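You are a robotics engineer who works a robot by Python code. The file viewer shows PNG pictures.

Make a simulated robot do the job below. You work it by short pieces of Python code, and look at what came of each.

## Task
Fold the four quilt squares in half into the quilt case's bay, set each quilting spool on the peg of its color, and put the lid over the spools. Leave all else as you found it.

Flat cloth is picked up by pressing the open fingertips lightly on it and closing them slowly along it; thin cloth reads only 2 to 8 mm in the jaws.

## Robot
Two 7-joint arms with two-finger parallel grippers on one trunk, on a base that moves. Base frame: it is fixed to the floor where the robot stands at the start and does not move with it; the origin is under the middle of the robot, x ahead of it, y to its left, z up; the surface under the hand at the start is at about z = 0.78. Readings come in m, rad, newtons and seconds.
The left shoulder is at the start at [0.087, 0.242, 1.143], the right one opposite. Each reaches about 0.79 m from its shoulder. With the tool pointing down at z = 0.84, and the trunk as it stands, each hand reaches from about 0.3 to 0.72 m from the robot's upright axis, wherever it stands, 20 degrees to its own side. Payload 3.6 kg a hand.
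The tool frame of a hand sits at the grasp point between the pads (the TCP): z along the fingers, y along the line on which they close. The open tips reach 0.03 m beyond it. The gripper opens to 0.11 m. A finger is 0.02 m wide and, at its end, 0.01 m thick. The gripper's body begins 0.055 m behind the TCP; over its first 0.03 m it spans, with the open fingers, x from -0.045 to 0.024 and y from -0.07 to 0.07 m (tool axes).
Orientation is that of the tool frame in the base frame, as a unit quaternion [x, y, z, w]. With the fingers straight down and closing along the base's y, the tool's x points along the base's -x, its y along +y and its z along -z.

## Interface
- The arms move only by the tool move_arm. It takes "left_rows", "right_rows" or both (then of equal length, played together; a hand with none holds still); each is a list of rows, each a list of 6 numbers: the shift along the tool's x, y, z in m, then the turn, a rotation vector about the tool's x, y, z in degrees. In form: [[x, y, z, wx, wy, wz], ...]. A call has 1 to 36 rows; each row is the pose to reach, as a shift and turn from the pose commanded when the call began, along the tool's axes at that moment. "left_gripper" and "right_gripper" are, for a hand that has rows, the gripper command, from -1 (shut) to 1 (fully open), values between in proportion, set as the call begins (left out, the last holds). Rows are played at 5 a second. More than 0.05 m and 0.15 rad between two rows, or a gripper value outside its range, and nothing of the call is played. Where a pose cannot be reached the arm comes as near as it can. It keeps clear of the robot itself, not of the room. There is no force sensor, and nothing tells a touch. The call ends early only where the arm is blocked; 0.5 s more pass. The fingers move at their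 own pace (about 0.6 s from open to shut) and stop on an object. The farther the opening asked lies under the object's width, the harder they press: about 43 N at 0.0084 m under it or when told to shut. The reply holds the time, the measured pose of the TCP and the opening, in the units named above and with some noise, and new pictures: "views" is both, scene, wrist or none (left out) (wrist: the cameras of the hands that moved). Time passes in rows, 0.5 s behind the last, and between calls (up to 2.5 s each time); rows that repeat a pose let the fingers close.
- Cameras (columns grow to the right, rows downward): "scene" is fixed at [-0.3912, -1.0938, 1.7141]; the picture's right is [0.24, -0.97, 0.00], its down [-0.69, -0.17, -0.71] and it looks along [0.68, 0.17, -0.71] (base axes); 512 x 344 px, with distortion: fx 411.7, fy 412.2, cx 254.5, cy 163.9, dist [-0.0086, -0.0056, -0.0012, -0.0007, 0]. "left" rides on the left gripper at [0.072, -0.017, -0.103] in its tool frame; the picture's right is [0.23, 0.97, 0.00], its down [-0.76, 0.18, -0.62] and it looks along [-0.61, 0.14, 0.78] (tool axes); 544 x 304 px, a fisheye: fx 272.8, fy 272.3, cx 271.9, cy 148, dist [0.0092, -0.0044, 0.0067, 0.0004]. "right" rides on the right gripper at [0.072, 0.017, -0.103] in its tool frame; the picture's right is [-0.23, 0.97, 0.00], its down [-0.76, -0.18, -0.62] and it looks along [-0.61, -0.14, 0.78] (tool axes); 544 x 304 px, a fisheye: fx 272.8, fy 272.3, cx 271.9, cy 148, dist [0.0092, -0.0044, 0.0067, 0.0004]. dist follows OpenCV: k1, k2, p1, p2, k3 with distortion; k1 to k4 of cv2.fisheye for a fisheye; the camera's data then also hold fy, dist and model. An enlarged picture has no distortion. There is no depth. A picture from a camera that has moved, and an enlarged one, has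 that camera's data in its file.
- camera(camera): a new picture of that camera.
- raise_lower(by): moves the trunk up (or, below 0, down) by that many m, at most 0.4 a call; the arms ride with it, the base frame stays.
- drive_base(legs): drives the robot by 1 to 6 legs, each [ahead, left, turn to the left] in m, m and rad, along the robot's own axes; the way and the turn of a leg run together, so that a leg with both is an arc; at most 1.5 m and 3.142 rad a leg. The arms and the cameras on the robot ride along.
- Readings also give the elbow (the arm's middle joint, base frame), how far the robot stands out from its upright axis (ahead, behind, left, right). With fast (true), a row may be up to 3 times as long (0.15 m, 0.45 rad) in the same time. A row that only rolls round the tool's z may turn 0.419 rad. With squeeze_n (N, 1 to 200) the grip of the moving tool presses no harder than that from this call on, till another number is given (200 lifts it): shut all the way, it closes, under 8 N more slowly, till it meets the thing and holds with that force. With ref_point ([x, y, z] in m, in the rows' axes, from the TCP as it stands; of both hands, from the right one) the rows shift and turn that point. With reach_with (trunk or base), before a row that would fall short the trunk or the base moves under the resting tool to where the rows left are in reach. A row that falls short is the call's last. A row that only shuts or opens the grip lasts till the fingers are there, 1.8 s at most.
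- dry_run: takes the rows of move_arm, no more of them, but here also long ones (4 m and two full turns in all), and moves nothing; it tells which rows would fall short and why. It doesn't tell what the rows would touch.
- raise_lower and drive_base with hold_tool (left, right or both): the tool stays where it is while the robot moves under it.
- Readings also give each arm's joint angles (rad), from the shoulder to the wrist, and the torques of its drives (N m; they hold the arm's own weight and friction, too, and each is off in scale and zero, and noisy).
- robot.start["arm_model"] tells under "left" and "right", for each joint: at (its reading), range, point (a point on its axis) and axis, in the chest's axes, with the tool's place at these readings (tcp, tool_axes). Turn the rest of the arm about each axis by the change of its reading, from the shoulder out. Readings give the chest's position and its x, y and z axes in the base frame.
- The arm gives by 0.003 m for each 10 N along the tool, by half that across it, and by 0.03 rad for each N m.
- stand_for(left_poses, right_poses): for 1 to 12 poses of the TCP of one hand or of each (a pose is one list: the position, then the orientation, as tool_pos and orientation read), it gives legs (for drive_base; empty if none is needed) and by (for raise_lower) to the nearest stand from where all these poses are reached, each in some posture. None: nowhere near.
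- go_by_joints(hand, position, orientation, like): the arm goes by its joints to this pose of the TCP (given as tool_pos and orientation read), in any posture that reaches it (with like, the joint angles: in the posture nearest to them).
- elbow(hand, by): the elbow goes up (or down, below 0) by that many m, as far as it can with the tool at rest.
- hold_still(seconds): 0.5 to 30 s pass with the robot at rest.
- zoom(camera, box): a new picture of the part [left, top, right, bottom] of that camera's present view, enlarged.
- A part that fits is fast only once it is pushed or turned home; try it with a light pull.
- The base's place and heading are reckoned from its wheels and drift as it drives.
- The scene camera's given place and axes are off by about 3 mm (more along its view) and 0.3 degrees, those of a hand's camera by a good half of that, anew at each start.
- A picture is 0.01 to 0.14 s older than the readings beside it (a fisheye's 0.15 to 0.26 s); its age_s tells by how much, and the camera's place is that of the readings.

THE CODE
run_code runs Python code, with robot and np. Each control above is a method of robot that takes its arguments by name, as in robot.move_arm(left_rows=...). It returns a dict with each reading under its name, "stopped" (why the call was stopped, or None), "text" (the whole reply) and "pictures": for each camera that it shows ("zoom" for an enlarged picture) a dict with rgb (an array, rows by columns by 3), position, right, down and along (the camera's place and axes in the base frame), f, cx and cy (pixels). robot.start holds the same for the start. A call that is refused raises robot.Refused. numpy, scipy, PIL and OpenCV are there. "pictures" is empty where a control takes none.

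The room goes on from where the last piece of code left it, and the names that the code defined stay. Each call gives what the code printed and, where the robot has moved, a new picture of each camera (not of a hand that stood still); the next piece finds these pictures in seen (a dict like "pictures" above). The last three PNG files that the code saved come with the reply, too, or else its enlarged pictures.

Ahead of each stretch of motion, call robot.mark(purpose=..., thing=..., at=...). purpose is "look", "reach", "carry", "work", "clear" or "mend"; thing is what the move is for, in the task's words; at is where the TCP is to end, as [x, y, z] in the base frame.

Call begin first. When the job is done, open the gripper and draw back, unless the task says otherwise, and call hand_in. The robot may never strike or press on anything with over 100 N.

Request:
begin()

```text
The code runs in /workdir/runs/start0.
time_s: 0.0
left_tool_pos: [0.4119, 0.0031, 0.9471]
left_orientation: [0.0, 1.0, 0.0, 0.001]
left_width: 0.1099
left_joint angles: [1.904, 0.239, -1.744, 1.871, 2.173, -1.676, 2.119]
left_joint torques: [13.91, 2.25, 6.25, -1.81, 0.05, -0.19, 0.01]
left_elbow: [0.3941, 0.2907, 1.1821]
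right_tool_pos: [0.4103, -0.3949, 0.939]
right_orientation: [0.0, 1.0, 0.0, 0.0]
right_width: 0.1104
right_joint angles: [1.227, -0.41, 1.035, 2.065, 0.656, 2.798, 0.461]
right_joint torques: [14.96, 0.39, -5.88, 1.96, 0.01, -0.01, -0.02]
right_elbow: [0.3501, -0.1405, 1.0068]
trunk travel left (down, up): [-0.26, 0.503]
robot x, y, heading: [0.0007, -0.0009, 0.001]
stands out: [0.471, 0.273, 0.344, 0.465]
chest position: [0.068, -0.0005, 1.147]
chest axes: [[0.9825, 0.0, -0.1864], [0.0, 1.0, 0.0001], [0.1864, -0.0001, 0.9825]]
at 0 s; pictures: scene, right, left
```

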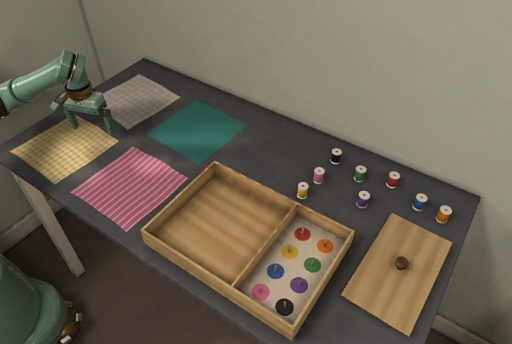

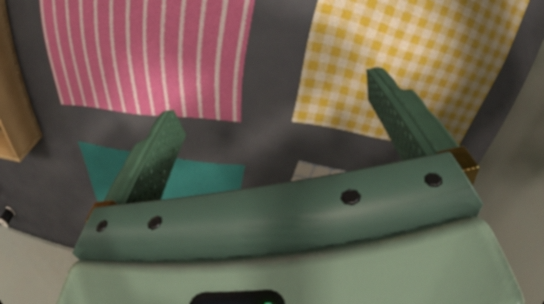

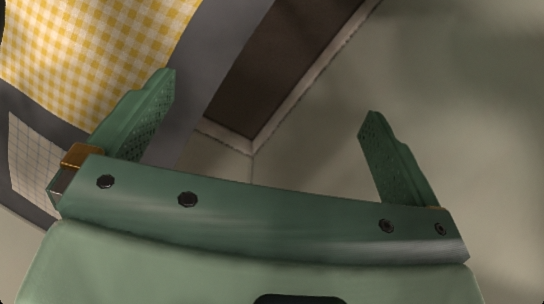

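```python
import cv2, json
from PIL import Image
print(robot.start.keys())
print(robot.start['arm_model'])
print({k:v for k,v in robot.start['pictures']['scene'].items() if k!='rgb'})
print({k:v for k,v in robot.start['pictures']['right'].items() if k!='rgb'})
z1=robot.zoom(camera='scene',box=[0,40,260,240])
z2=robot.zoom(camera='scene',box=[130,140,380,344])
z3=robot.zoom(camera='scene',box=[280,130,500,344])
for z in (z1,z2,z3):
    p=z['pictures']['zoom']; print(p['rgb'].shape,{k:v for k,v in p.items() if k!='rgb'})
print(z1['text'])
```

```text
dict_keys(['stopped', 'text', 'time_s', 'left_tool_pos', 'left_orientation', 'left_width', 'left_joint angles', 'left_joint torques', 'left_elbow', 'right_tool_pos', 'right_orientation', 'right_width', 'right_joint angles', 'right_joint torques', 'right_elbow', 'trunk travel left (down, up)', 'robot x, y, heading', 'stands out', 'chest position', 'chest axes', 'pictures', 'arm_model'])
{'left': {'at': [1.90363, 0.23998, -1.74428, 1.87169, 2.17346, -1.67517, 2.11883], 'range': [[-1.15192, 2.96706], [-0.40143, 2.56563], [-2.56563, 2.56563], [0.03491, 2.51327], [-2.86234, 2.86234], [-2.86234, 2.86234], [-3.00197, 3.00197]], 'point': [[0.0193, 0.1737, 0.0002], [0.0193, 0.2418, 0.0002], [0.1052, 0.264, 0.0299], [0.3137, 0.288, 0.0968], [0.3411, 0.1957, 0.0886], [0.3397, 0.0029, 0.054], [0.35, 0.0029, 0.0]], 'axis': [[0.0, -1.0, 0.0001], [-0.3273, 0.0001, 0.9449], [-0.9178, -0.2376, -0.3179], [0.2837, 0.1676, -0.9442], [0.0069, 0.9842, 0.1768], [-0.8199, 0.4504, 0.3535], [-0.1867, -0.0004, 0.9824]], 'slides': [False, False, False, False, False, False, False], 'tcp': [0.3752, 0.003, -0.1326], 'tool_axes': [[-0.9824, -0.0008, -0.1867], [-0.0009, 1.0, 0.0002], [0.1867, 0.0004, -0.9824]]}, 'right': {'at': [1.22732, -0.4098, 1.03446, 2.06542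, 0.65659, 2.79741, 0.46094], 'range': [[-1.15192, 2.96706], [-0.40143, 2.56563], [-2.56563, 2.56563], [0.03491, 2.51327], [-2.86234, 2.86234], [-2.86234, 2.86234], [-3.00197, 3.00197]], 'point': [[0.0193, -0.1736, 0.0002], [0.0193, -0.2416, 0.0002], [0.1001, -0.2043, -0.0287], [0.3032, -0.1403, -0.0854], [0.3345, -0.2224, -0.045], [0.3394, -0.3953, 0.0467], [0.3497, -0.3953, -0.0073]], 'axis': [[0.0, -1.0, 0.0001], [-0.3363, -0.0001, -0.9418], [0.8638, 0.3985, -0.3085], [-0.0973, -0.4687, -0.878], [0.0251, -0.8831, 0.4686], [0.4717, -0.7756, -0.4195], [0.1868, 0.0001, -0.9824]], 'slides': [False, False, False, False, False, False, False], 'tcp': [0.3749, -0.3953, -0.1399], 'tool_axes': [[-0.9824, 0.0001, -0.1868], [0.0001, 1.0, 0.0001], [0.1868, 0.0001, -0.9824]]}}
{'position': array([-0.3912, -1.0938,  1.7141]), 'right': array([ 0.2434, -0.9699,  0.    ]), 'down': array([-0.6876, -0.1726, -0.7052]), 'along': array([ 0.684 ,  0.1717, -0.709 ]), 'f': 411.7, 'cx': 254.5, 'cy': 163.9, 'fy': 412.2, 'dist': array([-0.0086, -0.0056, -0.0012, -0.0007,  0.    ]), 'model': 'radial', 'age_s': 0.091}
{'position': array([ 0.3375, -0.379 ,  1.0415]), 'right': array([ 2.261e-01,  9.741e-01, -1.000e-04]), 'down': array([ 0.762 , -0.1769,  0.6229]), 'along': array([ 0.6069, -0.1409, -0.7823]), 'f': 272.8, 'cx': 271.9, 'cy': 148.0, 'fy': 272.3, 'dist': array([ 0.0092, -0.0044,  0.0067,  0.0004]), 'model': 'fisheye', 'age_s': 0.24}
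(346, 512, 3) {'position': array([-0.3912, -1.0938,  1.7141]), 'right': array([ 0.2434, -0.9699,  0.    ]), 'down': array([-0.6876, -0.1726, -0.7052]), 'along': array([ 0.684 ,  0.1717, -0.709 ]), 'f': 709.4, 'cx': 468.9, 'cy': 213.6, 'age_s': 0.091}
(346, 512, 3) {'position': array([-0.3912, -1.0938,  1.7141]), 'right': array([ 0.2434, -0.9699,  0.    ]), 'down': array([-0.6876, -0.1726, -0.7052]), 'along': array([ 0.684 ,  0.1717, -0.709 ]), 'f': 694.9, 'cx': 254.9, 'cy': 40.2, 'age_s': 0.091}
(346, 512, 3) {'position': array([-0.3912, -1.0938,  1.7141]), 'right': array([ 0.2434, -0.9699,  0.    ]), 'down': array([-0.6876, -0.1726, -0.7052]), 'along': array([ 0.684 ,  0.1717, -0.709 ]), 'f': 660.1, 'cx': 75.5, 'cy': 54.2, 'age_s': 0.091}
1.72 times; it has an f, cx and cy of its own
at 0 s; pictures: 002_zoom.png, 003_zoom.png, 004_zoom.png
```

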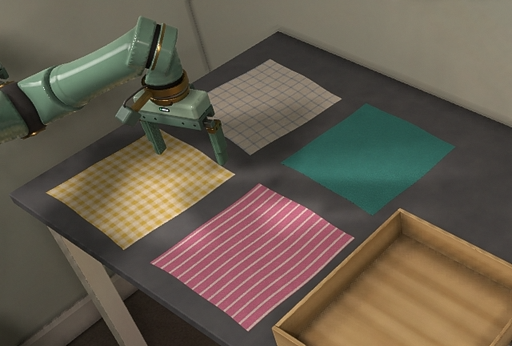

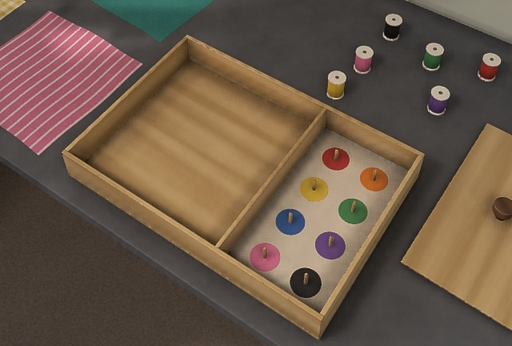

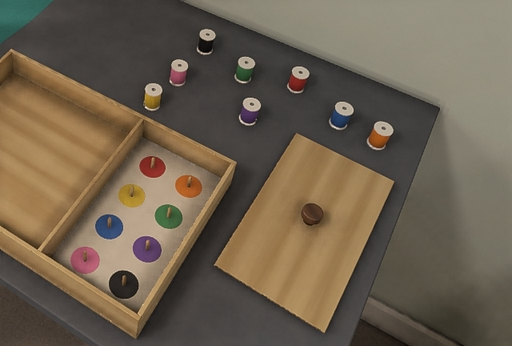

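```python
from scipy.spatial.transform import Rotation as R
def cam_R(p): return np.array([p['right'],p['down'],p['along']],float)
def proj(p,P):
    P=np.asarray(P,float); sh=P.shape[:-1]; P=P.reshape(-1,3)
    c=(P-np.array(p['position']))@cam_R(p).T
    fx=p['f']; fy=p.get('fy',fx); m=p.get('model',None)
    if m=='fisheye':
        r=np.hypot(c[:,0],c[:,1]); th=np.arctan2(r,c[:,2]); k=p['dist']
        td=th*(1+k[0]*th**2+k[1]*th**4+k[2]*th**6+k[3]*th**8)
        s=td/np.maximum(r,1e-9); x=c[:,0]*s; y=c[:,1]*s
    else:
        x=c[:,0]/c[:,2]; y=c[:,1]/c[:,2]
        if m=='radial':
            k1,k2,p1,p2,k3=p['dist']; r2=x*x+y*y; d=1+k1*r2+k2*r2*r2+k3*r2**3
            x,y=x*d+2*p1*x*y+p2*(r2+2*x*x), y*d+p1*(r2+2*y*y)+2*p2*x*y
    return np.stack([fx*x+p['cx'],fy*y+p['cy']],-1).reshape(sh+(2,))
def ray(p,uv):
    uv=np.asarray(uv,float).reshape(-1,2)
    fx=p['f']; fy=p.get('fy',fx); m=p.get('model',None)
    x=(uv[:,0]-p['cx'])/fx; y=(uv[:,1]-p['cy'])/fy
    if m=='fisheye':
        td=np.hypot(x,y); th=td.copy(); k=p['dist']
        for _ in range(20): th=td/(1+k[0]*th**2+k[1]*th**4+k[2]*th**6+k[3]*th**8)
        s=np.sin(th)/np.maximum(td,1e-9); d=np.stack([x*s,y*s,np.cos(th)],-1)
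    else:
        if m=='radial':
            K=np.array([[fx,0,p['cx']],[0,fy,p['cy']],[0,0,1]]); n=cv2.undistortPoints(uv.reshape(-1,1,2),K,np.array(p['dist'])).reshape(-1,2); x,y=n[:,0],n[:,1]
        d=np.stack([x,y,np.ones_like(x)],-1)
    d=d@cam_R(p); return d/np.linalg.norm(d,axis=1,keepdims=True)
def bp(p,uv,z):
    d=ray(p,uv); o=np.array(p['position']); t=(z-o[2])/d[:,2]; r=o+d*t[:,None]
    return r[0] if np.ndim(uv)==1 else r
def ortho(p,x0,x1,y0,y1,z,res=0.001,grid=0.05):
    # up = +x, left = +y
    xs=np.arange(x1,x0,-res); ys=np.arange(y1,y0,-res)
    X,Y=np.meshgrid(xs,ys,indexing='ij'); uv=proj(p,np.stack([X,Y,np.full_like(X,z)],-1)).astype(np.float32)
    im=cv2.remap(np.ascontiguousarray(p['rgb']),uv[...,0],uv[...,1],cv2.INTER_CUBIC)
    if grid:
        for x in np.arange(np.ceil(x0/grid)*grid,x1,grid):
            r=int(round((x1-x)/res)); cv2.line(im,(0,r),(8,r),(255,255,0),1); cv2.putText(im,'%.2f'%x,(9,r+4),0,0.35,(255,255,0),1)
            for y in np.arange(np.ceil(y0/grid)*grid,y1,grid):
                c=int(round((y1-y)/res)); cv2.circle(im,(c,r),1,(0,255,255),-1)
        for y in np.arange(np.ceil(y0/grid)*grid,y1,grid):
            c=int(round((y1-y)/res)); cv2.line(im,(c,0),(c,8),(255,255,0),1); cv2.putText(im,'%.2f'%y,(c-16,19),0,0.35,(255,255,0),1)
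    return im
def save(im,n,s=1):
    if s!=1: im=cv2.resize(im,None,fx=s,fy=s,interpolation=cv2.INTER_CUBIC)
    Image.fromarray(im).save(n)
def zoom(cam,box): return robot.zoom(camera=cam,box=[int(b) for b in box])['pictures']['zoom']
S0=robot.start['pictures']['scene']
save(ortho(S0,0.15,1.0,-1.65,-0.1,0.78,0.0014,0.1),'top.png')
save(ortho(robot.start['pictures']['right'],0.15,0.9,-0.9,0.0,0.78,0.0012,0.1),'topr.png')
```

```text
at 0 s; pictures: top.png, topr.png
```

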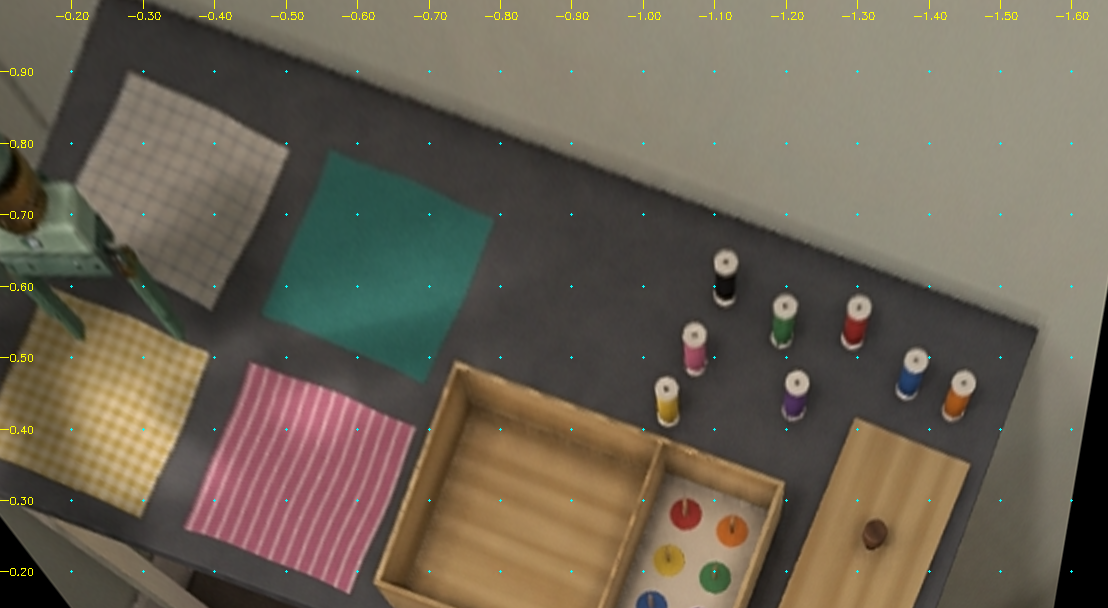

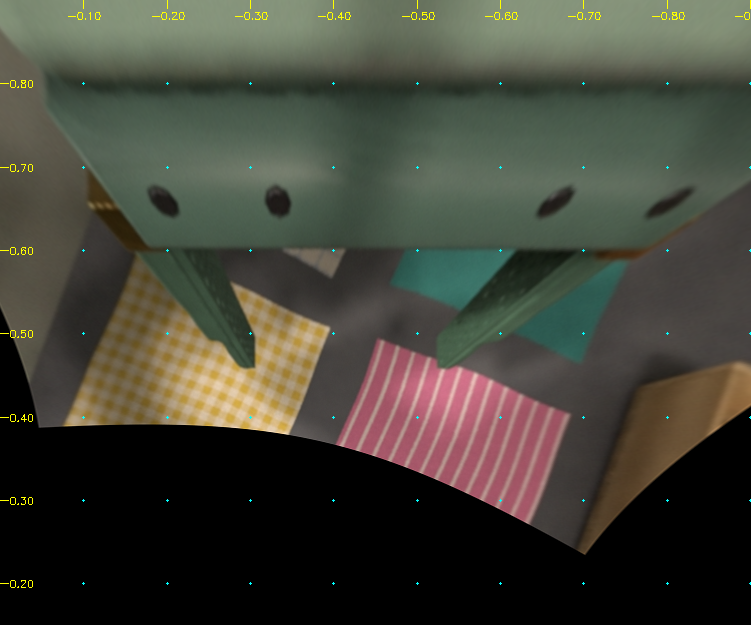

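```python
def mosaic(box=(0,40,512,344),sc=4,cam='scene'):
    # returns a pinhole camera dict with sc-times resolution
    p0=robot.camera(camera=cam)['pictures'][cam]
    f=p0['f']*sc; l,t,r,b=box
    cx=(p0['cx']-l)*sc; cy=(p0['cy']-t)*sc; W=int((r-l)*sc); H=int((b-t)*sc)
    out=np.zeros((H,W,3),np.float32); wt=np.zeros((H,W),np.float32)
    H0,W0=p0['rgb'].shape[:2]
    tw=W0/sc; th=H0/sc
    nx=max(1,int(np.ceil((r-l-tw)/(tw*0.9)))+1); ny=max(1,int(np.ceil((b-t-th)/(th*0.9)))+1)
    U,V=np.meshgrid(np.arange(W),np.arange(H))
    for x in np.linspace(l,r-tw,nx):
        for y in np.linspace(t,b-th,ny):
            z=zoom(cam,[x,y,x+tw,y+th])
            mu=((U-cx)/f*z['f']+z['cx']).astype(np.float32); mv=((V-cy)/f*z['f']+z['cy']).astype(np.float32)
            h,w=z['rgb'].shape[:2]
            ww=np.clip(np.minimum(np.minimum(mu,w-1-mu),np.minimum(mv,h-1-mv)),0,20)
            out+=cv2.remap(z['rgb'],mu,mv,cv2.INTER_LINEAR)*ww[...,None]; wt+=ww
    im=(out/np.maximum(wt,1e-6)[...,None]).astype(np.uint8)
    return dict(rgb=im,position=p0['position'],right=p0['right'],down=p0['down'],along=p0['along'],f=f,cx=cx,cy=cy)
M0=mosaic()
print(M0['rgb'].shape)
save(M0['rgb'][:820,:1050],'m1.png'); save(M0['rgb'][400:,520:1500],'m2.png'); save(M0['rgb'][380:,1100:2000],'m3.png')
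```

```text
(1216, 2048, 3)
at 0 s; pictures: m1.png, m2.png, m3.png
```

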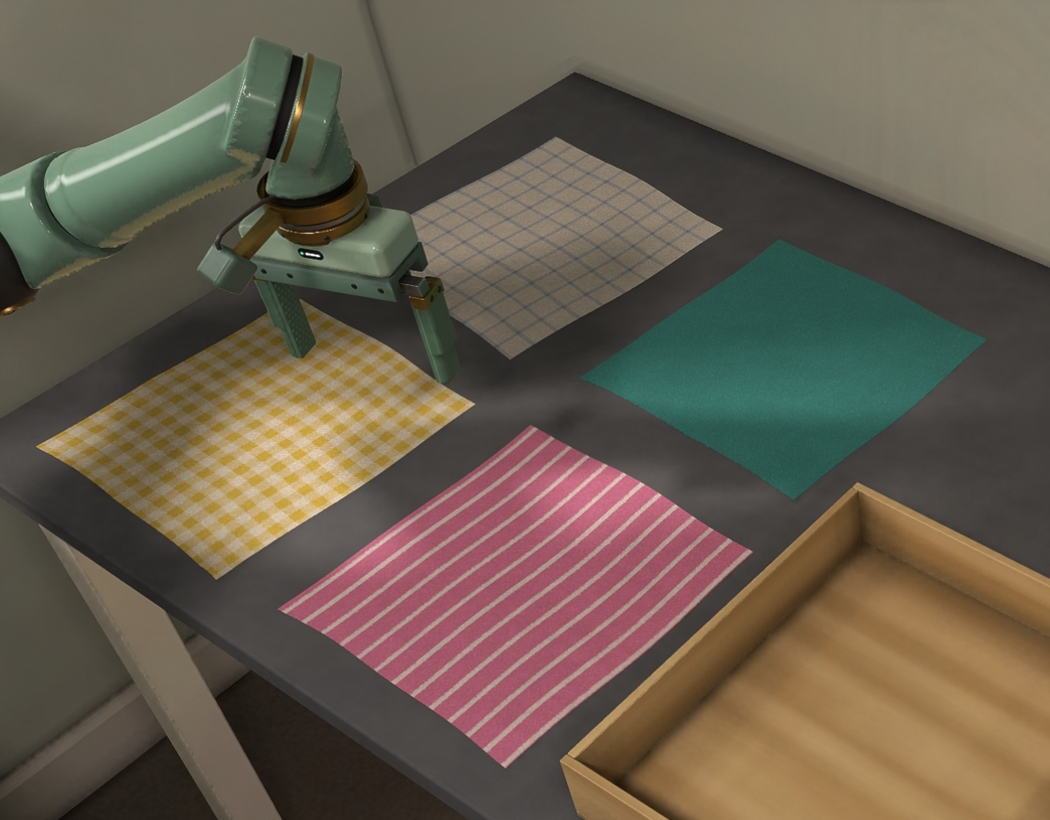

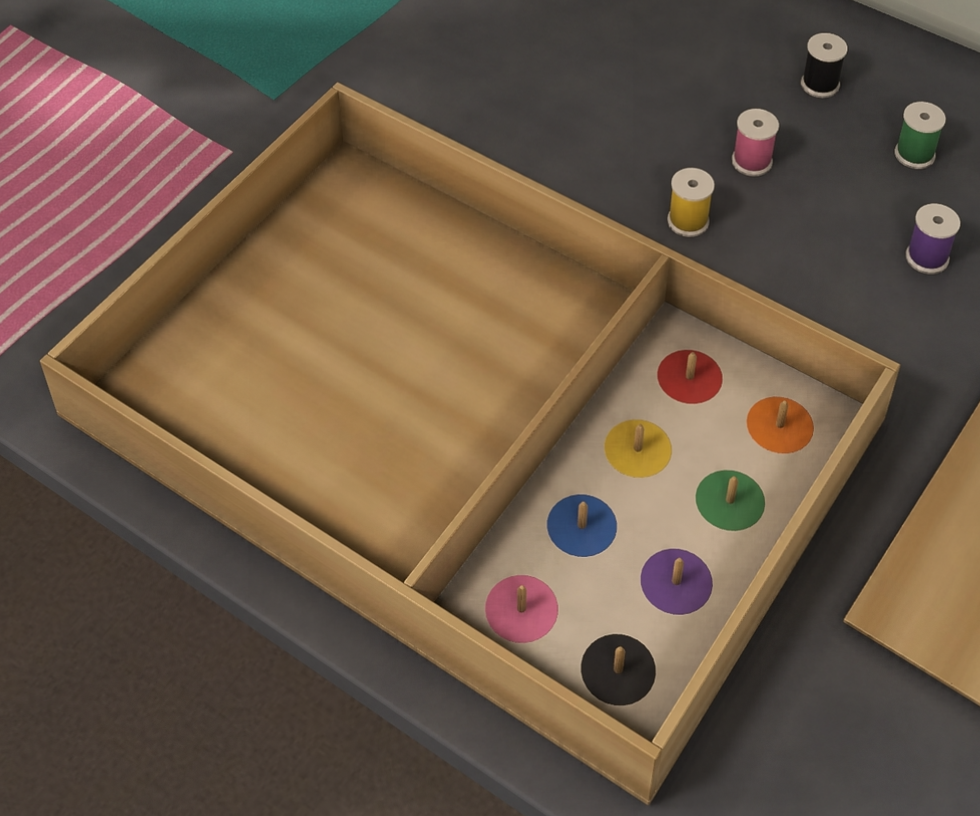

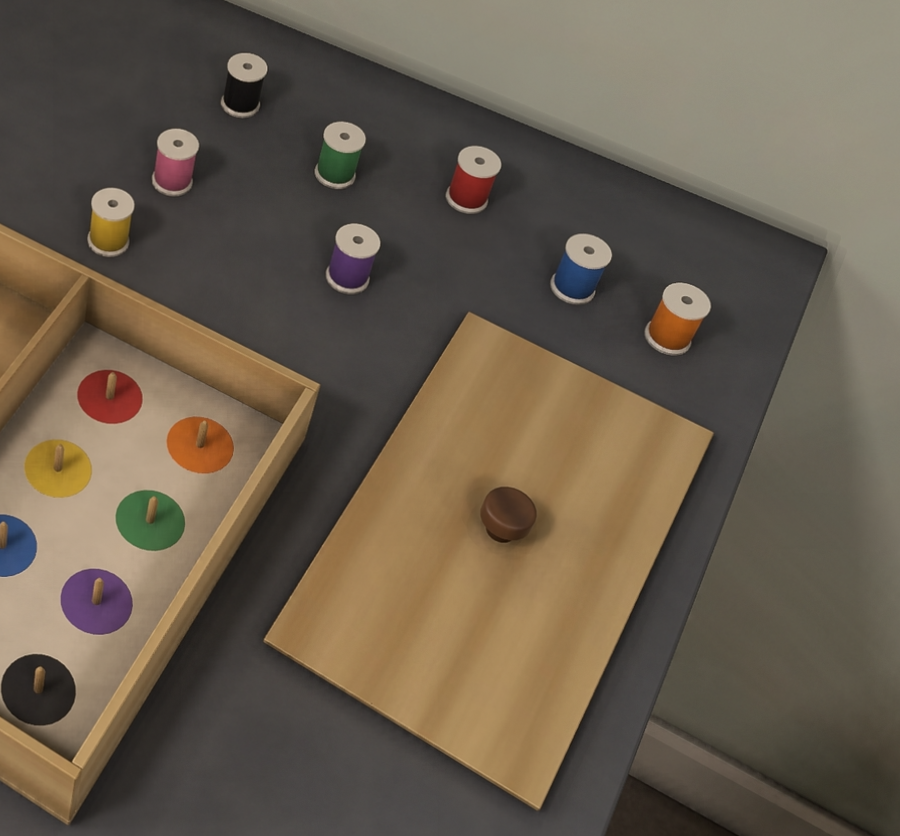

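```python
def tri(obs):
    A=np.zeros((3,3)); b=np.zeros(3)
    for p,uv in obs:
        d=ray(p,uv)[0]; o=np.array(p['position']); Q=np.eye(3)-np.outer(d,d); A+=Q; b+=Q@o
    X=np.linalg.solve(A,b)
    res=[np.linalg.norm(np.cross(X-np.array(p['position']),ray(p,uv)[0])) for p,uv in obs]
    return X,np.round(res,4)
np.set_printoptions(precision=4,suppress=True,linewidth=160)
MR=mosaic((0,0,544,304),2,'right') if False else None
cl={'yellow':[(37,446),(216,579),(475,404),(300,298)],'pink':[(278,609),(505,768),(753,551),(532,425)],'teal':[(582,378),(794,499),(985,340),(781,239)],'grey':[(511,359),(722,229),(556,137)]}
for k,v in cl.items():
    P=bp(M0,v,0.78); print(k,P[:,:2].tolist().__repr__()[:0],P[:,:2],np.linalg.norm(np.diff(np.vstack([P,P[:1]]),axis=0),axis=1))
o=np.array([520,400])
rim=np.array([(40,360),(337,83),(899,366),(659,757)])+o
bot=np.array([(58,413),(649,803)])+o
print('bot',bp(M0,bot,0.78))
for z in (0.83,0.835,0.84,0.845): 
    P=bp(M0,rim,z); print(z,P[:,:2].ravel(),np.linalg.norm(np.diff(np.vstack([P,P[:1]]),axis=0),axis=1))
zr=zoom('right',[30,0,330,170]); print(zr['f'])
zr2=zoom('right',[200,60,400,180])
```

```text
yellow  [[ 0.369  -0.0688]
 [ 0.2744 -0.2969]
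 [ 0.5042 -0.3949]
 [ 0.5968 -0.1733]] [0.2469 0.2498 0.2402 0.2506]
pink  [[ 0.259  -0.3593]
 [ 0.1682 -0.59  ]
 [ 0.4014 -0.6833]
 [ 0.4918 -0.4534]] [0.2479 0.2512 0.2471 0.2511]
teal  [[ 0.5571 -0.4686]
 [ 0.4627 -0.6951]
 [ 0.6908 -0.7921]
 [ 0.7877 -0.5665]] [0.2453 0.2479 0.2455 0.2505]
grey  [[ 0.5653 -0.3979]
 [ 0.789  -0.5065]
 [ 0.8961 -0.2842]] [0.2487 0.2467 0.3498]
bot [[ 0.1466 -0.6543  0.78  ]
 [-0.0119 -1.0858  0.78  ]]
0.83 [ 0.1528 -0.6489  0.445  -0.7572  0.2845 -1.1933 -0.0066 -1.0871] [0.3116 0.4646 0.3099 0.4662]
0.835 [ 0.1497 -0.6514  0.4402 -0.7592  0.2807 -1.1927 -0.0088 -1.0871] [0.3099 0.462  0.3081 0.4636]
0.84 [ 0.1466 -0.654   0.4355 -0.7611  0.2769 -1.1922 -0.011  -1.0871] [0.3081 0.4594 0.3064 0.461 ]
0.845 [ 0.1436 -0.6565  0.4308 -0.763   0.273  -1.1916 -0.0131 -1.0872] [0.3063 0.4568 0.3046 0.4583]
330.0
at 0 s; pictures: 026_zoom.png, 027_zoom.png
```

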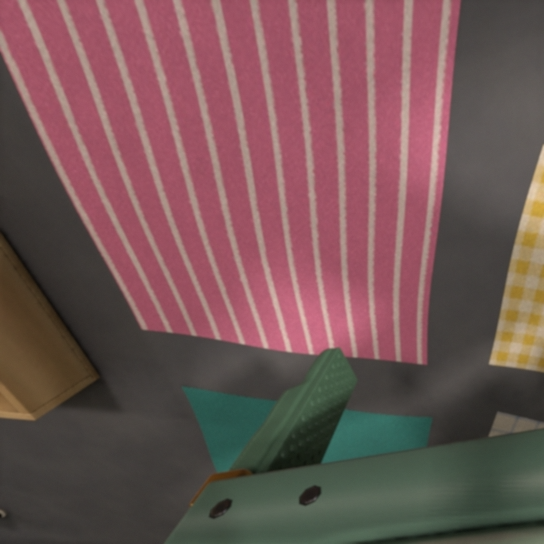

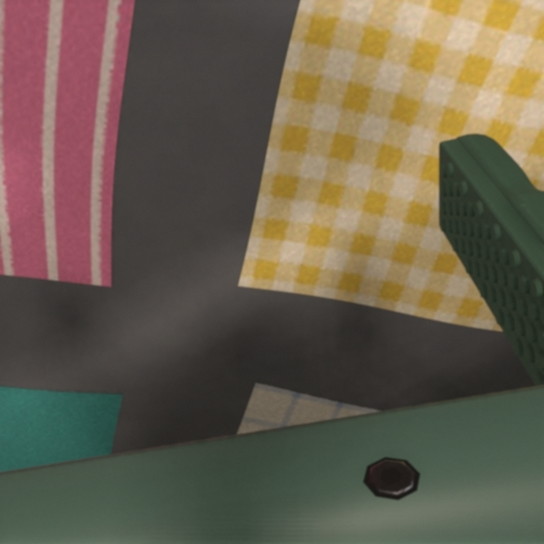

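```python
for a,b,c in [((753,551),zr,(142,329)),((532,425),zr,(427,364)),((532,425),zr2,(111,287)),((475,404),zr2,(238,286)),((582,378),zr2,(123,394)),((794,499),zr,(183,386)),((511,359),zr2,(256,382)),((857,483),zr,(33,420))]:
    print(tri([(M0,a),(b,c)]))
# table edges
E=bp(M0,[(0,492),(575,72),(1049,266),(826+1100,247+380),(607+1100,835+380),(0+520,440+400),(555+520,815+400),(0,418)],0.78)
print(E)
print(np.degrees(np.arctan2(*(E[3]-E[1])[[0,1]]*[-1,-1])), np.degrees(np.arctan2(*(E[6]-E[0])[[0,1]]*[-1,-1])))
sp={'black':(247,66),'pink':(178,143),'yellow':(113,203),'green':(344,135),'purple':(358,240),'red':(479,161),'blue':(589,250),'orange':(687,300)}
for k,v in sp.items(): print(k,bp(M0,np.array(v)+[1100,380],0.825))
print('lid',bp(M0,np.array([(469,312),(714,432),(540,806),(264,639)])+[1100,380],0.79), bp(M0,np.array((509,508))+[1100,380],0.82))
```

```text
(array([ 0.4032, -0.6831,  0.7793]), array([0.001, 0.001]))
(array([ 0.495, -0.452,  0.778]), array([0.001, 0.001]))
(array([ 0.4951, -0.4522,  0.7784]), array([0.0013, 0.0013]))
(array([ 0.5064, -0.3947,  0.7799]), array([0.0017, 0.0017]))
(array([ 0.5616, -0.4664,  0.7772]), array([0.0011, 0.0011]))
(array([ 0.4645, -0.6947,  0.7792]), array([0.0009, 0.0009]))
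(array([ 0.5677, -0.3968,  0.779 ]), array([0.001, 0.001]))
(array([ 0.4348, -0.762 ,  0.8428]), array([0.0014, 0.0014]))
[[ 0.3152 -0.075   0.78  ]
 [ 1.017  -0.2493  0.78  ]
 [ 0.8087 -0.8223  0.78  ]
 [ 0.5405 -1.5538  0.78  ]
 [ 0.0547 -1.378   0.78  ]
 [ 0.1177 -0.626   0.78  ]
 [-0.0311 -1.0362  0.78  ]
 [ 0.3911 -0.0165  0.78  ]]
20.06437855347387 19.81661438535906
black [ 0.5827 -1.1156  0.825 ]
pink [ 0.4859 -1.0744  0.825 ]
yellow [ 0.4144 -1.037   0.825 ]
green [ 0.5246 -1.1945  0.825 ]
purple [ 0.4219 -1.211   0.825 ]
red [ 0.5217 -1.2933  0.825 ]
blue [ 0.4521 -1.3694  0.825 ]
orange [ 0.422  -1.4329  0.825 ]
lid [[ 0.4051 -1.2958  0.79  ]
 [ 0.3415 -1.4552  0.79  ]
 [ 0.0574 -1.3394  0.79  ]
 [ 0.1204 -1.1799  0.79  ]] [ 0.2281 -1.3155  0.82  ]
at 0 s; pictures: none, as the robot has not moved
```

```python
TH=np.radians(-20.0)
U=np.array([np.cos(TH),np.sin(TH),0]); V=np.array([-np.sin(TH),np.cos(TH),0]); Z=np.array([0,0,1.])
def W(u,v,z): return u*U+v*V+z*Z
def T(P): P=np.asarray(P,float); return np.stack([P@U,P@V,P[...,2]],-1)
def ori(yaw,tilt=0,tiltu=0):
    # yaw: direction of tool x in table frame (deg from U); tilt: about V axis, + => fingers point toward +U
    a=TH+np.radians(yaw); x=np.array([np.cos(a),np.sin(a),0]); z=-Z; y=np.cross(z,x)
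    r=R.from_matrix(np.stack([x,y,z],1))
    return R.from_rotvec(U*np.radians(tiltu))*R.from_rotvec(-V*np.radians(tilt))*r
def pose(p,r): return list(map(float,p))+list(map(float,r.as_quat()))
for k,v in cl.items(): print(k,T(bp(M0,v,0.78))[:,:2].ravel())
print('rim',T(bp(M0,rim,0.84))[:,:2].ravel())
print('div',T(bp(M0,np.array([(405,581),(413,586),(662,254),(670,259)])+o,0.84))[:,:2].ravel())
print('inner',T(bp(M0,np.array([(52,357),(337,91),(885,367),(652,743)])+o,0.84))[:,:2].ravel())
for name,u,v in [('yellow',.49,-.07),('pink',.49,-.377),('grey',.803,-.07),('teal',.803,-.379),('bay',.6,-.71)]:
    r=robot.stand_for(left_poses=[pose(W(u,v+.075,z),ori(90)) for z in (0.81,0.98)],right_poses=[pose(W(u,v-.075,z),ori(-90)) for z in (0.81,0.98)])
    print(name,r['text'])
```

```text
yellow [ 0.3703  0.0615  0.3594 -0.1852  0.6088 -0.1987  0.62    0.0412]
pink [ 0.3662 -0.2491  0.3598 -0.4969  0.6109 -0.5049  0.6172 -0.2579]
teal [ 0.6838 -0.2498  0.6725 -0.4949  0.9201 -0.5081  0.9339 -0.263 ]
grey [ 0.6673 -0.1806  0.9147 -0.2061  0.9392  0.0394]
rim [ 0.3615 -0.5644  0.6695 -0.5662  0.6679 -1.0256  0.3615 -1.0253]
div [ 0.3681 -0.8519  0.3682 -0.8576  0.6629 -0.8527  0.6622 -0.8594]
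inner [ 0.3675 -0.5691  0.6628 -0.5715  0.6621 -1.0184  0.366  -1.0184]
yellow legs: [[0.0, -0.15, 0.0]]
by: 0.0
pink legs: [[-0.075, -0.3, 0.0], [0.0, 0.0, -0.262]]
by: 0.0
grey legs: [[0.15, -0.3, 0.0], [0.0, 0.0, -0.262]]
by: 0.0
teal legs: [[0.075, -0.525, 0.0], [0.0, 0.0, -0.262]]
by: 0.0
bay legs: [[-0.075, -0.75, 0.0]]
by: 0.0
at 0 s; pictures: scene
```

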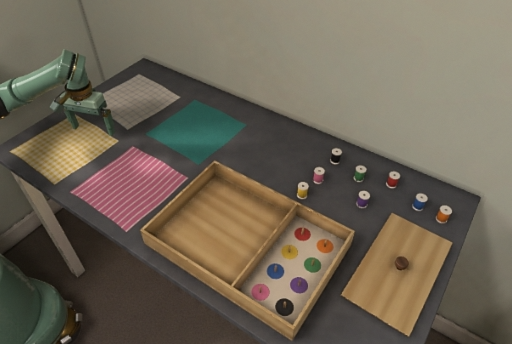

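```python
from scipy.optimize import least_squares
AM=robot.start['arm_model']
def fk(h,q,allp=False):
    m=AM[h]; Rm=np.eye(3); t=np.zeros(3); pts=[]
    for i in range(7):
        a=np.array(m['axis'][i]); a=a/np.linalg.norm(a); p=np.array(m['point'][i])
        pts.append(Rm@p+t)
        Ri=R.from_rotvec(a*(q[i]-m['at'][i])).as_matrix()
        t=t+Rm@(p-Ri@p); Rm=Rm@Ri
    P=Rm@np.array(m['tcp'])+t; A=Rm@np.array(m['tool_axes']).T
    return (P,A,pts) if allp else (P,A)
def chest(s): return np.array(s['chest position']),np.array(s['chest axes']).T
s=robot.start; cp,cR=chest(s)
for h in ('left','right'):
    P,A,pts=fk(h,s[h+'_joint angles'],True); print(cR@P+cp,R.from_matrix(cR@A).as_quat()); print(np.array([cR@p+cp for p in pts]))
    P,A,pts=fk(h,np.zeros(7),True); print('zero',P,np.array(pts),A)
def ik(h,P,r,ch,q0,w=0.002):
    cp,cR=ch; Pl=cR.T@(np.array(P)-cp); Al=cR.T@r.as_matrix(); rg=np.array(AM[h]['range'])
    def f(q):
        p,A=fk(h,q); return np.r_[p-Pl,0.2*R.from_matrix(A@Al.T).as_rotvec(),w*(q-q0)]
    s=least_squares(f,np.clip(q0,rg[:,0]+1e-3,rg[:,1]-1e-3),bounds=(rg[:,0],rg[:,1]))
    return s.x,np.linalg.norm(s.fun[:6])
zz=zoom('scene',[0,200,200,344])
```

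```text
[0.4121 0.0023 0.947 ] [-0.0001  1.      0.0004  0.0008]
[[0.087  0.1732 1.1436]
 [0.087  0.2413 1.1436]
 [0.1769 0.2634 1.1568]
 [0.3943 0.2872 1.1838]
 [0.4197 0.1949 1.1706]
 [0.4118 0.0021 1.1369]
 [0.4119 0.0021 1.082 ]]
zero [ 0.0197  0.2416 -0.7897] [[ 0.0193  0.1737  0.0002]
 [ 0.0193  0.2418  0.0002]
 [ 0.0193  0.2417 -0.0934]
 [ 0.0486  0.2417 -0.3117]
 [ 0.0194  0.2416 -0.4038]
 [ 0.0196  0.2416 -0.5997]
 [ 0.0196  0.2416 -0.6547]] [[-1.     -0.      0.0007]
 [-0.      1.     -0.0001]
 [-0.0007 -0.0002 -1.    ]]
[ 0.4102 -0.3956  0.9393] [ 0.0002  1.      0.0005 -0.0002]
[[ 0.087  -0.1741  1.1436]
 [ 0.087  -0.2421  1.1436]
 [ 0.161  -0.2048  1.1001]
 [ 0.3499 -0.1407  1.0065]
 [ 0.3882 -0.2229  1.0402]
 [ 0.4103 -0.3958  1.1293]
 [ 0.4103 -0.3958  1.0743]]
zero [ 0.0198 -0.2416 -0.7897] [[ 0.0193 -0.1736  0.0002]
 [ 0.0193 -0.2416  0.0002]
 [ 0.0193 -0.2416 -0.0934]
 [ 0.0486 -0.2416 -0.3118]
 [ 0.0195 -0.2416 -0.404 ]
 [ 0.0197 -0.2416 -0.5998]
 [ 0.0197 -0.2416 -0.6547]] [[-1.     -0.      0.0006]
 [-0.      1.      0.    ]
 [-0.0006 -0.     -1.    ]]
at 0 s; pictures: 034_zoom.png
```

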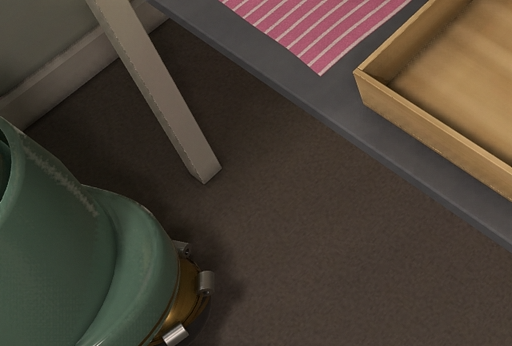

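```python
for u in (0.7,0.75,0.8,0.85,0.9,0.95,1.0,1.1):
    v=-0.38
    r=robot.stand_for(left_poses=[pose(W(u,v+.075,0.81),ori(90))],right_poses=[pose(W(u,v-.075,0.81),ori(-90))])
    L=r.get('legs'); 
    print(u,L,r.get('by'), T([L[0][0],L[0][1],0]) if L else r['text'])
r=robot.dry_run(left_rows=[[-0.33,0.15,0.13,0,0,0]]); print(r['text'])
r=robot.dry_run(left_rows=[[-0.40,0.15,0.13,0,0,0]]); print(r['text'])
r=robot.dry_run(left_rows=[[-0.48,0.15,0.13,0,0,0]]); print(r['text'])
r=robot.dry_run(left_rows=[[-0.25,0.15,0.13,0,0,0]]); print(r['text'])
```

```text
0.7 [[0.15, -0.3, 0.0], [0.0, 0.0, -0.524]] 0.0 [ 0.2436 -0.2306  0.    ]
0.75 [[0.075, -0.525, 0.0], [0.0, 0.0, -0.262]] 0.0 [ 0.25   -0.4677  0.    ]
0.8 [[0.075, -0.525, 0.0], [0.0, 0.0, -0.262]] 0.0 [ 0.25   -0.4677  0.    ]
0.85 [[0.075, -0.525, 0.0], [0.0, 0.0, -0.262]] 0.0 [ 0.25   -0.4677  0.    ]
0.9 None None legs: None
by: None
0.95 None None legs: None
by: None
1.0 None None legs: None
by: None
1.1 None None legs: None
by: None
left hand would fall short: row 1 (row 1: the arm is stretched; short by 0.086 m and 0.0 rad; the last pose is in reach with the trunk moved by -0.15 m; with reach_with the robot looks for a place from which the rows are in reach)
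left hand would fall short: row 1 (row 1: the arm is stretched; short by 0.163 m and 0.0 rad; no clear posture reaches the last pose from here; it does with the base 0.2 m ahead and 0.0 to the left; with reach_with the robot looks for a place from which the rows are in reach)
left hand would fall short: row 1 (row 1: the arm is stretched; short by 0.248 m and 0.0 rad; no clear posture reaches the last pose from here; it does with the base 0.2 m ahead and 0.0 to the left and the trunk moved by -0.15; with reach_with the robot looks for a place from which the rows are in reach)
every row is in reach
at 0 s; pictures: scene
```

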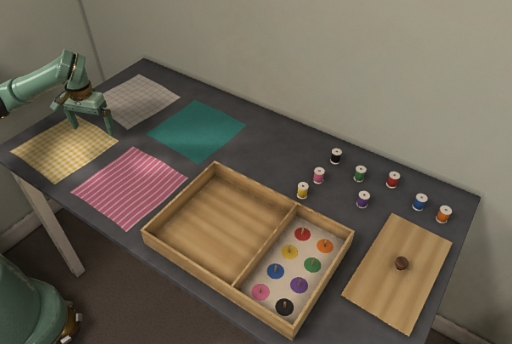

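```python
print('leg foot',T(bp(zz,[(205,183),(222,167),(190,166)],0.0)))
print('wall base',T(bp(zz,[(27,130),(166,22)],0.0)))
rs=[robot.camera(camera='left') for _ in range(5)]
print(rs[0].keys()); print(rs[0]['text'])
LAST=robot.start
def cur(h,s=None):
    s=s or LAST; return np.array(s[h+'_tool_pos']),R.from_quat(s[h+'_orientation'])
CMD={h:cur(h) for h in ('left','right')}
def show(s=None):
    s=s or LAST
    for h in ('left','right'):
        p,r=cur(h,s); m=r.as_matrix()
        print(h,'T',T(p),'cmd-meas mm',np.round((T(CMD[h][0])-T(p))*1e3,1),'yaw %.1f'%(np.degrees(np.arctan2(m[1,0],m[0,0])-TH)),'z',T(m[:,2]).round(3),'w',s[h+'_width'],'q',np.round(s[h+'_joint angles'],2))
    b=s['robot x, y, heading']; print('t',s['time_s'],'base',T([b[0],b[1],0])[:2],'%.1f'%np.degrees(b[2]-TH),'stopped',s['stopped'])
def dense(wps,blend,n=40):
    # wps: list of (pos,Rot); returns dense pos, rotvec rel. to first; corners blended
    r0=wps[0][1]; X=np.array([np.r_[p,(r0.inv()*r).as_rotvec()] for p,r in wps]); return X
def plan(paths,v=0.2,w=0.65,blend=0.04,ease=True,nmin=1,start=None):
    hs=list(paths); st={h:(start[h] if start else CMD[h]) for h in hs}
    X=np.hstack([dense([st[h]]+list(paths[h]),blend) for h in hs]); k=len(hs)
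    def dl(D): D=np.atleast_2d(D).reshape(-1,k,6); return np.linalg.norm(D[...,:3],axis=2).max(1),np.linalg.norm(D[...,3:],axis=2).max(1)
    pts=[X[0]]
    for i in range(1,len(X)-1):
        la=dl(X[i]-X[i-1])[0][0]; lb=dl(X[i+1]-X[i])[0][0]; b=blend[i-1] if np.ndim(blend) else blend
        a=X[i]+(X[i-1]-X[i])*min(0.5,b/max(la,1e-6)); c=X[i]+(X[i+1]-X[i])*min(0.5,b/max(lb,1e-6))
        for t in np.linspace(0,1,12): pts.append((1-t)**2*a+2*t*(1-t)*X[i]+t*t*c)
    pts.append(X[-1]); pts=np.array(pts)
    dp,dr=dl(np.diff(pts,axis=0)); S=np.r_[0,np.cumsum(np.maximum(dp/v,dr/w)+1e-9)]
    n=max(nmin,int(np.ceil(S[-1]/0.2+(1.5 if ease else 0))))
    if ease and n>=4:
        sp=np.ones(n); sp[0]=0.5; sp[-2]=0.7; sp[-1]=0.3
    else: sp=np.ones(n)
    ss=np.cumsum(sp)/sp.sum()*S[-1]
    Y=np.stack([np.interp(ss,S,pts[:,j]) for j in range(pts.shape[1])],1)
    return {h:[(y[6*i:6*i+3],st[h][1]*R.from_rotvec(y[6*i+3:6*i+6])) for y in Y] for i,h in enumerate(hs)}
def rows(h,seq):
    p0,r0=CMD[h]; return [[float(x) for x in np.r_[r0.inv().apply(p-p0),np.degrees((r0.inv()*r).as_rotvec())]] for p,r in seq]
def G(wd): return float(np.clip(wd/0.055-1,-1,1))
def play(pl,grip=None,dry=False,views=None,**kw):
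    global LAST
    a={h+'_rows':rows(h,pl[h]) for h in pl}
    if dry: r=robot.dry_run(**a); print(len(next(iter(pl.values()))),'rows:',r['text']); return r
    if grip is not None:
        for h in pl: a[h+'_gripper']=grip[h] if isinstance(grip,dict) else grip
    if views: a['views']=views
    r=robot.move_arm(**a,**kw); LAST=r
    if r['stopped'] or 'short' in r['text']:
        print('!!',r['text'])
        for h in pl: CMD[h]=cur(h)
    else:
        for h in pl: CMD[h]=pl[h][-1]
    return r
def go(paths,grip=None,dry=False,views=None,v=0.2,w=0.65,blend=0.04,ease=True,nmin=1,**kw):
    return play(plan(paths,v,w,blend,ease,nmin),grip,dry,views,**kw)
def base_legs(pts):
    x,y,a=LAST['robot x, y, heading']; legs=[]
    for u,v,hd in pts:
        P=W(u,v,0); b=TH+np.radians(hd); d=b-a
        dx,dy=P[0]-x,P[1]-y; l=np.array([np.cos(a)*dx+np.sin(a)*dy,-np.sin(a)*dx+np.cos(a)*dy])
        if abs(d)>1e-4:
            Vm=np.array([[np.sin(d),-(1-np.cos(d))],[1-np.cos(d),np.sin(d)]])/d; l=np.linalg.solve(Vm,l)
        legs.append([float(l[0]),float(l[1]),float(d)]); x,y,a=P[0],P[1],b
    return legs
def drive(pts,**kw):
    global LAST
    b0=LAST['robot x, y, heading']; r=robot.drive_base(legs=base_legs(pts),**kw); LAST=r; b1=r['robot x, y, heading']
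    Rz=R.from_rotvec([0,0,b1[2]-b0[2]])
    for h in CMD:
        p,q=CMD[h]; CMD[h]=(Rz.apply(p-[b0[0],b0[1],0])+[b1[0],b1[1],0],Rz*q)
    if r['stopped']: print('!!',r['text'])
    return r
def chest_at(u,v,hd,s=None):
    s=s or LAST; cp,cR=chest(s); b=s['robot x, y, heading']; Rz=R.from_rotvec([0,0,TH+np.radians(hd)-b[2]])
    return Rz.apply(cp-[b[0],b[1],0])+W(u,v,0),Rz.as_matrix()@cR
qn=np.array([1.3,0.6,-1.2,1.6,1.5,-1.8,0.5])
for nm,st,u,v,z,tl in [('yellow',(0.03,-0.1,0),.49,-.07,.81,0),('yellow up',(0.03,-0.1,0),.49,-.07,1.0,0),('bay',(0.08,-0.71,0),.52,-.71,.82,30),('bay-',(0.08,-0.71,0),.52,-.71,.82,-30),('teal',(0.2,-0.38,0),.803,-.38,.81,0),('teal up',(0.2,-0.38,0),.7,-.38,1.0,0)]:
    ch=chest_at(*st)
    print(nm,ik('left',W(u,v+.078,z),ori(90,tl),ch,qn),ik('right',W(u,v-.078,z),ori(-90,tl),ch,qn))
print(base_legs([(0.03,-0.1,0)]))
```

```text
leg foot [[ 0.3522  0.0567  0.    ]
 [ 0.3939  0.0573 -0.    ]
 [ 0.3601  0.1112  0.    ]]
wall base [[0.2285 0.4518 0.    ]
 [0.565  0.4507 0.    ]]
dict_keys(['stopped', 'text', 'taken', 'pictures'])
taken
yellow (array([ 1.2286,  0.5121, -1.3656,  1.7864,  1.7477, -1.9529,  0.2868]), np.float64(7.890749555175109e-06)) (array([ 1.2519,  0.337 , -1.3958,  1.6777,  1.7451, -1.9732,  0.3638]), np.float64(1.0911967285441837e-05))
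yellow up (array([ 1.7498,  0.5457, -1.412 ,  1.8889,  2.3481, -2.131 ,  0.5111]), np.float64(3.124456919451685e-05)) (array([ 1.7618,  0.3632, -1.4287,  1.7798,  2.3311, -2.1167,  0.5743]), np.float64(3.3196430656160776e-05))
bay (array([ 1.1325,  0.5019, -1.4935,  2.119 ,  1.1283, -2.0133,  0.629 ]), np.float64(2.1262878888957252e-05)) (array([ 1.1327,  0.5029, -1.4933,  2.1193,  1.1274, -2.0112,  0.6257]), np.float64(2.1219487830006904e-05))
bay- (array([ 1.3143,  0.3116, -1.4101,  1.3611,  2.3886, -2.2063,  0.27  ]), np.float64(4.280352939894549e-05)) (array([ 1.3149,  0.3113, -1.4106,  1.3602,  2.3893, -2.2076,  0.2686]), np.float64(4.290043740771521e-05))
teal (array([ 1.3191,  0.1273, -1.1994,  0.948 ,  1.6439, -1.8831, -0.2242]), np.float64(6.17817009479879e-05)) (array([ 1.3195,  0.1265, -1.1993,  0.9467,  1.6436, -1.883 , -0.2266]), np.float64(6.202665317961447e-05))
teal up (array([ 1.7285,  0.4066, -1.3865,  1.6656,  2.3192, -2.171 ,  0.4448]), np.float64(3.425697557035611e-05)) (array([ 1.7285,  0.4065, -1.3862,  1.6649,  2.3193, -2.1717,  0.4428]), np.float64(3.427642143705868e-05))
[[0.011340116893711023, -0.10345856123413952, -0.3500658503988659]]
at 0 s; pictures: none, as the robot has not moved
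```

```python
qp=np.array([1.25,0.4,-1.4,1.7,-0.3,1.97,-1.5])
for nm,st,u,v,z,tl in [('yellow',(0.03,-0.1,0),.49,-.07,.81,0),('yellow up',(0.03,-0.1,0),.49,-.07,1.0,0),('bay',(0.08,-0.71,0),.52,-.71,.82,30),('bay-',(0.08,-0.71,0),.52,-.71,.82,-30),('teal',(0.2,-0.38,0),.803,-.38,.81,0),('teal up',(0.2,-0.38,0),.7,-.38,1.0,0)]:
    ch=chest_at(*st)
    for q5,q7 in ((-2,-2),(-2,2),(0,-2),(2.5,2)):
        q=qp.copy(); q[4]=q5; q[6]=q7
        a,e=ik('right',W(u,v-.078,z),ori(-90,tl),ch,q)
        if e<1e-3: print(nm,a)
# continuation from the present right posture to the pre-grasp, as if the base had turned
ch=chest(LAST); q=np.array(LAST['right_joint angles'])
rr=R.from_rotvec([0,0,-TH])
pl=plan({'right':[(np.array([0.46,-0.048,0.88]),rr*ori(-90))],'left':[(np.array([0.46,0.108,0.88]),rr*ori(90))]})
for p,r in pl['right']:
    q,e=ik('right',p,r,ch,q); print(q,round(e,4))
r=play(pl,dry=True)
```

```text
yellow [ 1.3577  0.3476 -1.5288  1.6773 -2.5335  1.8349  2.3234]
yellow [ 0.8978  0.1881 -0.9336  1.6775  2.8623  2.5034  1.6182]
yellow up [ 1.75    0.3614 -1.4145  1.7793 -2.2837  2.1355  2.2514]
bay [ 1.8331  0.3004 -2.2315  2.1193 -2.8186  1.447  -3.002 ]
bay [ 1.9967  0.1526 -2.4093  2.1191  1.119  -1.2457  1.0856]
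bay [ 0.9389  0.4716 -1.2899  2.1193  2.7625  2.1224  2.1972]
bay- [ 1.4102  0.3189 -1.5598  1.3596 -2.1132  2.056   1.927 ]
teal [ 1.4685  0.157  -1.5308  0.9459 -2.3091  1.678   1.8648]
teal [ 1.8803 -0.0602 -2.5656  0.9434 -1.0259  1.0777  1.9187]
teal [ 1.1096 -0.0348 -0.6373  0.9461  2.8623  2.1767  1.3436]
teal up [ 1.7706  0.4124 -1.4414  1.6644 -2.267   2.1063  2.1036]
[ 1.2024 -0.4014  1.0119  2.0406  0.6217  2.8623  0.3735] 0.0132
[ 1.1675 -0.4014  0.9794  1.9911  0.6627  2.8623  0.3238] 0.0376
[ 0.8862 -0.4014  0.6765  2.0441  0.8947  2.8623  0.4701] 0.0584
[ 0.6598 -0.4014  0.4248  2.1434  1.0714  2.8623  0.5924] 0.0661
[ 0.5561 -0.4014  0.286   2.1761  1.1535  2.8623  0.6229] 0.0685
[ 0.4926 -0.4014  0.1779  2.1815  1.2075  2.8623  0.6257] 0.0686
[ 0.4527 -0.4014  0.0858  2.1688  1.2487  2.8623  0.6148] 0.0673
[ 0.4297 -0.4014  0.0046  2.1418  1.2843  2.8623  0.5964] 0.0652
[ 0.4207 -0.4014 -0.0682  2.1025  1.3189  2.8623  0.5739] 0.0625
[ 0.4241 -0.4014 -0.1342  2.0517  1.3554  2.8623  0.5497] 0.0594
[ 0.4393 -0.4014 -0.1945  1.9897  1.3964  2.8623  0.5256] 0.0557
[ 0.4664 -0.4014 -0.2505  1.9162  1.4442  2.8623  0.5033] 0.0514
[ 0.4928 -0.4014 -0.288   1.8572  1.483   2.8623  0.4896] 0.0479
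[ 0.5062 -0.4014 -0.3038  1.8299  1.5013  2.8623  0.4844] 0.0463
14 rows: right hand would fall short: row 1, 2, 3, 4, 5, 6, 7, 8, 9, 10, 11, 12, 13, 14 (row 1: joint 2, 6 at its end (1 is at the shoulder); short by 0.011 m and 0.035 rad; the last pose is in reach with the trunk moved by 0.1 m; with reach_with the robot looks for a place from which the rows are in reach)
at 0 s; pictures: scene
```

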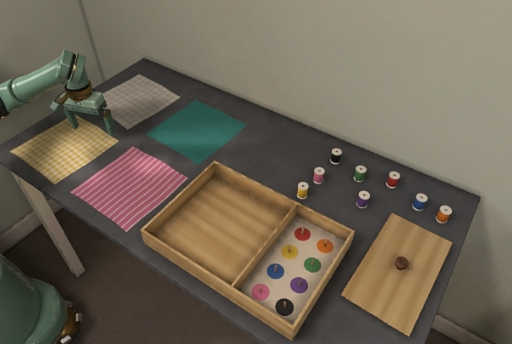

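```python
def cloth_frame(C):
    # C: corners near-left, near-right, far-right, far-left (table coords)
    C=np.array(C)[:,:2]; c=C.mean(0); du=(C[2]+C[3]-C[0]-C[1]); dv=(C[0]+C[3]-C[1]-C[2])
    a=(np.arctan2(du[1],du[0])+np.arctan2(-dv[0],dv[1]))/2
    return c,np.degrees(a)
HS=0.078
def pair(c,a,z,tilt=0,hs=None):
    hs=hs or HS; ar=np.radians(a); e=np.array([-np.sin(ar),np.cos(ar)]); Ra=R.from_rotvec([0,0,ar])
    return {'left':(W(*(np.array(c)+hs*e),z),Ra*ori(90,tilt)),'right':(W(*(np.array(c)-hs*e),z),Ra*ori(-90,tilt))}
def pairs(L): return {h:[x[h] for x in L] for h in ('left','right')}
cY,aY=cloth_frame(T(bp(M0,cl['yellow'],0.78))); print(cY,aY)
hp=pair(cY,aY,0.92)
robot.mark(purpose='reach',thing='yellow quilt square',at=hp['left'][0].tolist())
r=drive([(0.03,-0.10,0)]); show()
r=go({'left':[hp['left']]},grip=G(0.05)); show()
```

```text
[ 0.4896 -0.0703] -3.237004833738698
left T [ 0.4416 -0.0948  0.9455] cmd-meas mm [-2.5  1.4  1.6] yaw 180.3 z [-0.004 -0.001 -1.   ] w 0.1099 q [ 1.9   0.24 -1.74  1.87  2.17 -1.68  2.12]
right T [ 0.4413 -0.4943  0.9388] cmd-meas mm [-1.8  2.9  0.2] yaw 180.2 z [ 0.002  0.002 -1.   ] w 0.1104 q [ 1.23 -0.41  1.03  2.06  0.66  2.8   0.46]
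t 2.0 base [ 0.0279 -0.0995] 0.3 stopped None
left T [0.4968 0.0059 0.9201] cmd-meas mm [-2.7  1.7 -0.1] yaw 86.7 z [-0.006 -0.001 -1.   ] w 0.0497 q [ 1.59  0.53 -1.47  1.86  2.1  -1.99  0.34]
right T [ 0.4413 -0.4942  0.9388] cmd-meas mm [-1.8  2.8  0.2] yaw 180.2 z [ 0.002  0.002 -1.   ] w 0.1104 q [ 1.23 -0.41  1.03  2.06  0.66  2.8   0.46]
t 6.0 base [ 0.0278 -0.0993] 0.3 stopped None
at 6 s; pictures: scene, right, left
```

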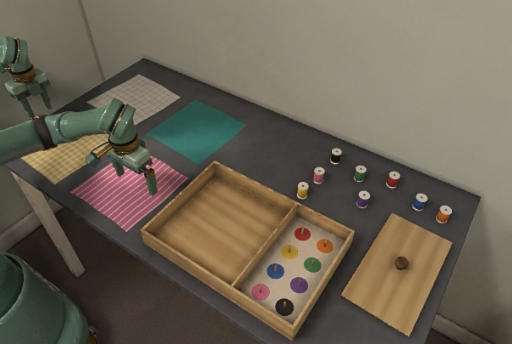

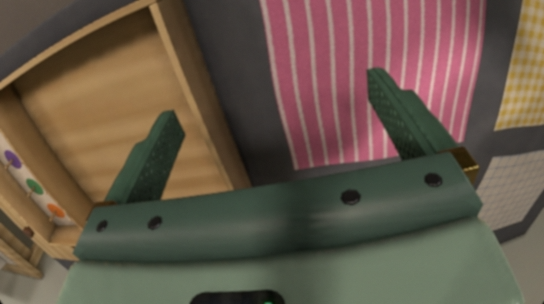

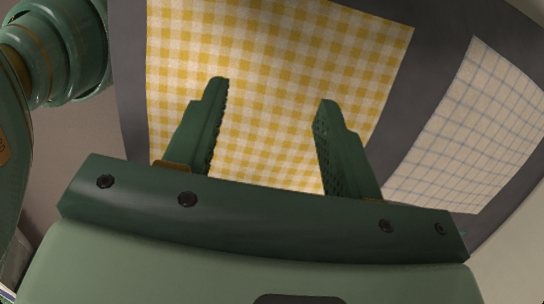

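```python
def sync(*hs):
    for h in hs or ('left','right'): CMD[h]=cur(h)
_drive=drive
def drive(pts,**kw):
    r=_drive(pts,**kw); sync(); return r
sync()
ql,e=ik('right',*hp['right'],chest(LAST),np.array(LAST['left_joint angles'])); print(ql,e)
robot.mark(purpose='reach',thing='yellow quilt square',at=hp['right'][0].tolist())
try:
    LAST=robot.go_by_joints(hand='right',position=hp['right'][0].tolist(),orientation=hp['right'][1].as_quat().tolist(),like=ql.tolist())
    print(LAST['text']); sync(); show()
except robot.Refused as e: print('refused',e)
```

```text
[ 1.6227  0.3867 -1.5199  1.8121  2.0865 -1.9531  0.5477] 7.459254027979954e-06
time_s: 13.4
left_tool_pos: [0.4688, -0.1644, 0.9202]
left_orientation: [0.835, 0.55, -0.002, -0.002]
left_width: 0.0497
left_joint angles: [1.595, 0.532, -1.471, 1.857, 2.101, -1.99, 0.339]
left_joint torques: [14.1, 1.48, 6.43, -0.03, 0.05, -0.2, 0.04]
left_elbow: [0.4659, 0.1231, 1.0998]
right_tool_pos: [0.4059, -0.3057, 0.9195]
right_orientation: [-0.551, 0.834, -0.001, 0.0]
right_width: 0.1104
right_joint angles: [1.655, 0.382, -1.553, 1.812, 2.089, -1.918, 0.536]
right_joint torques: [17.36, -0.41, 6.29, 0.7, -0.02, 0.05, -0.02]
right_elbow: [0.2436, -0.5452, 1.1106]
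trunk travel left (down, up): [-0.26, 0.503]
robot x, y, heading: [-0.0078, -0.1028, -0.343]
stands out: [0.527, 0.306, 0.436, 0.385]
chest position: [0.0577, -0.1262, 1.1465]
chest axes: [[0.9245, -0.3321, -0.187], [0.3381, 0.9411, 0.0], [0.176, -0.0632, 0.9824]]
left T [0.4968 0.0059 0.9202] cmd-meas mm [0. 0. 0.] yaw 86.7 z [-0.006 -0.001 -1.   ] w 0.0497 q [ 1.6   0.53 -1.47  1.86  2.1  -1.99  0.34]
right T [ 0.486  -0.1484  0.9195] cmd-meas mm [0. 0. 0.] yaw -93.1 z [ 0.002 -0.001 -1.   ] w 0.1104 q [ 1.66  0.38 -1.55  1.81  2.09 -1.92  0.54]
t 13.4 base [ 0.0278 -0.0993] 0.3 stopped None
at 13 s; pictures: scene, right
```

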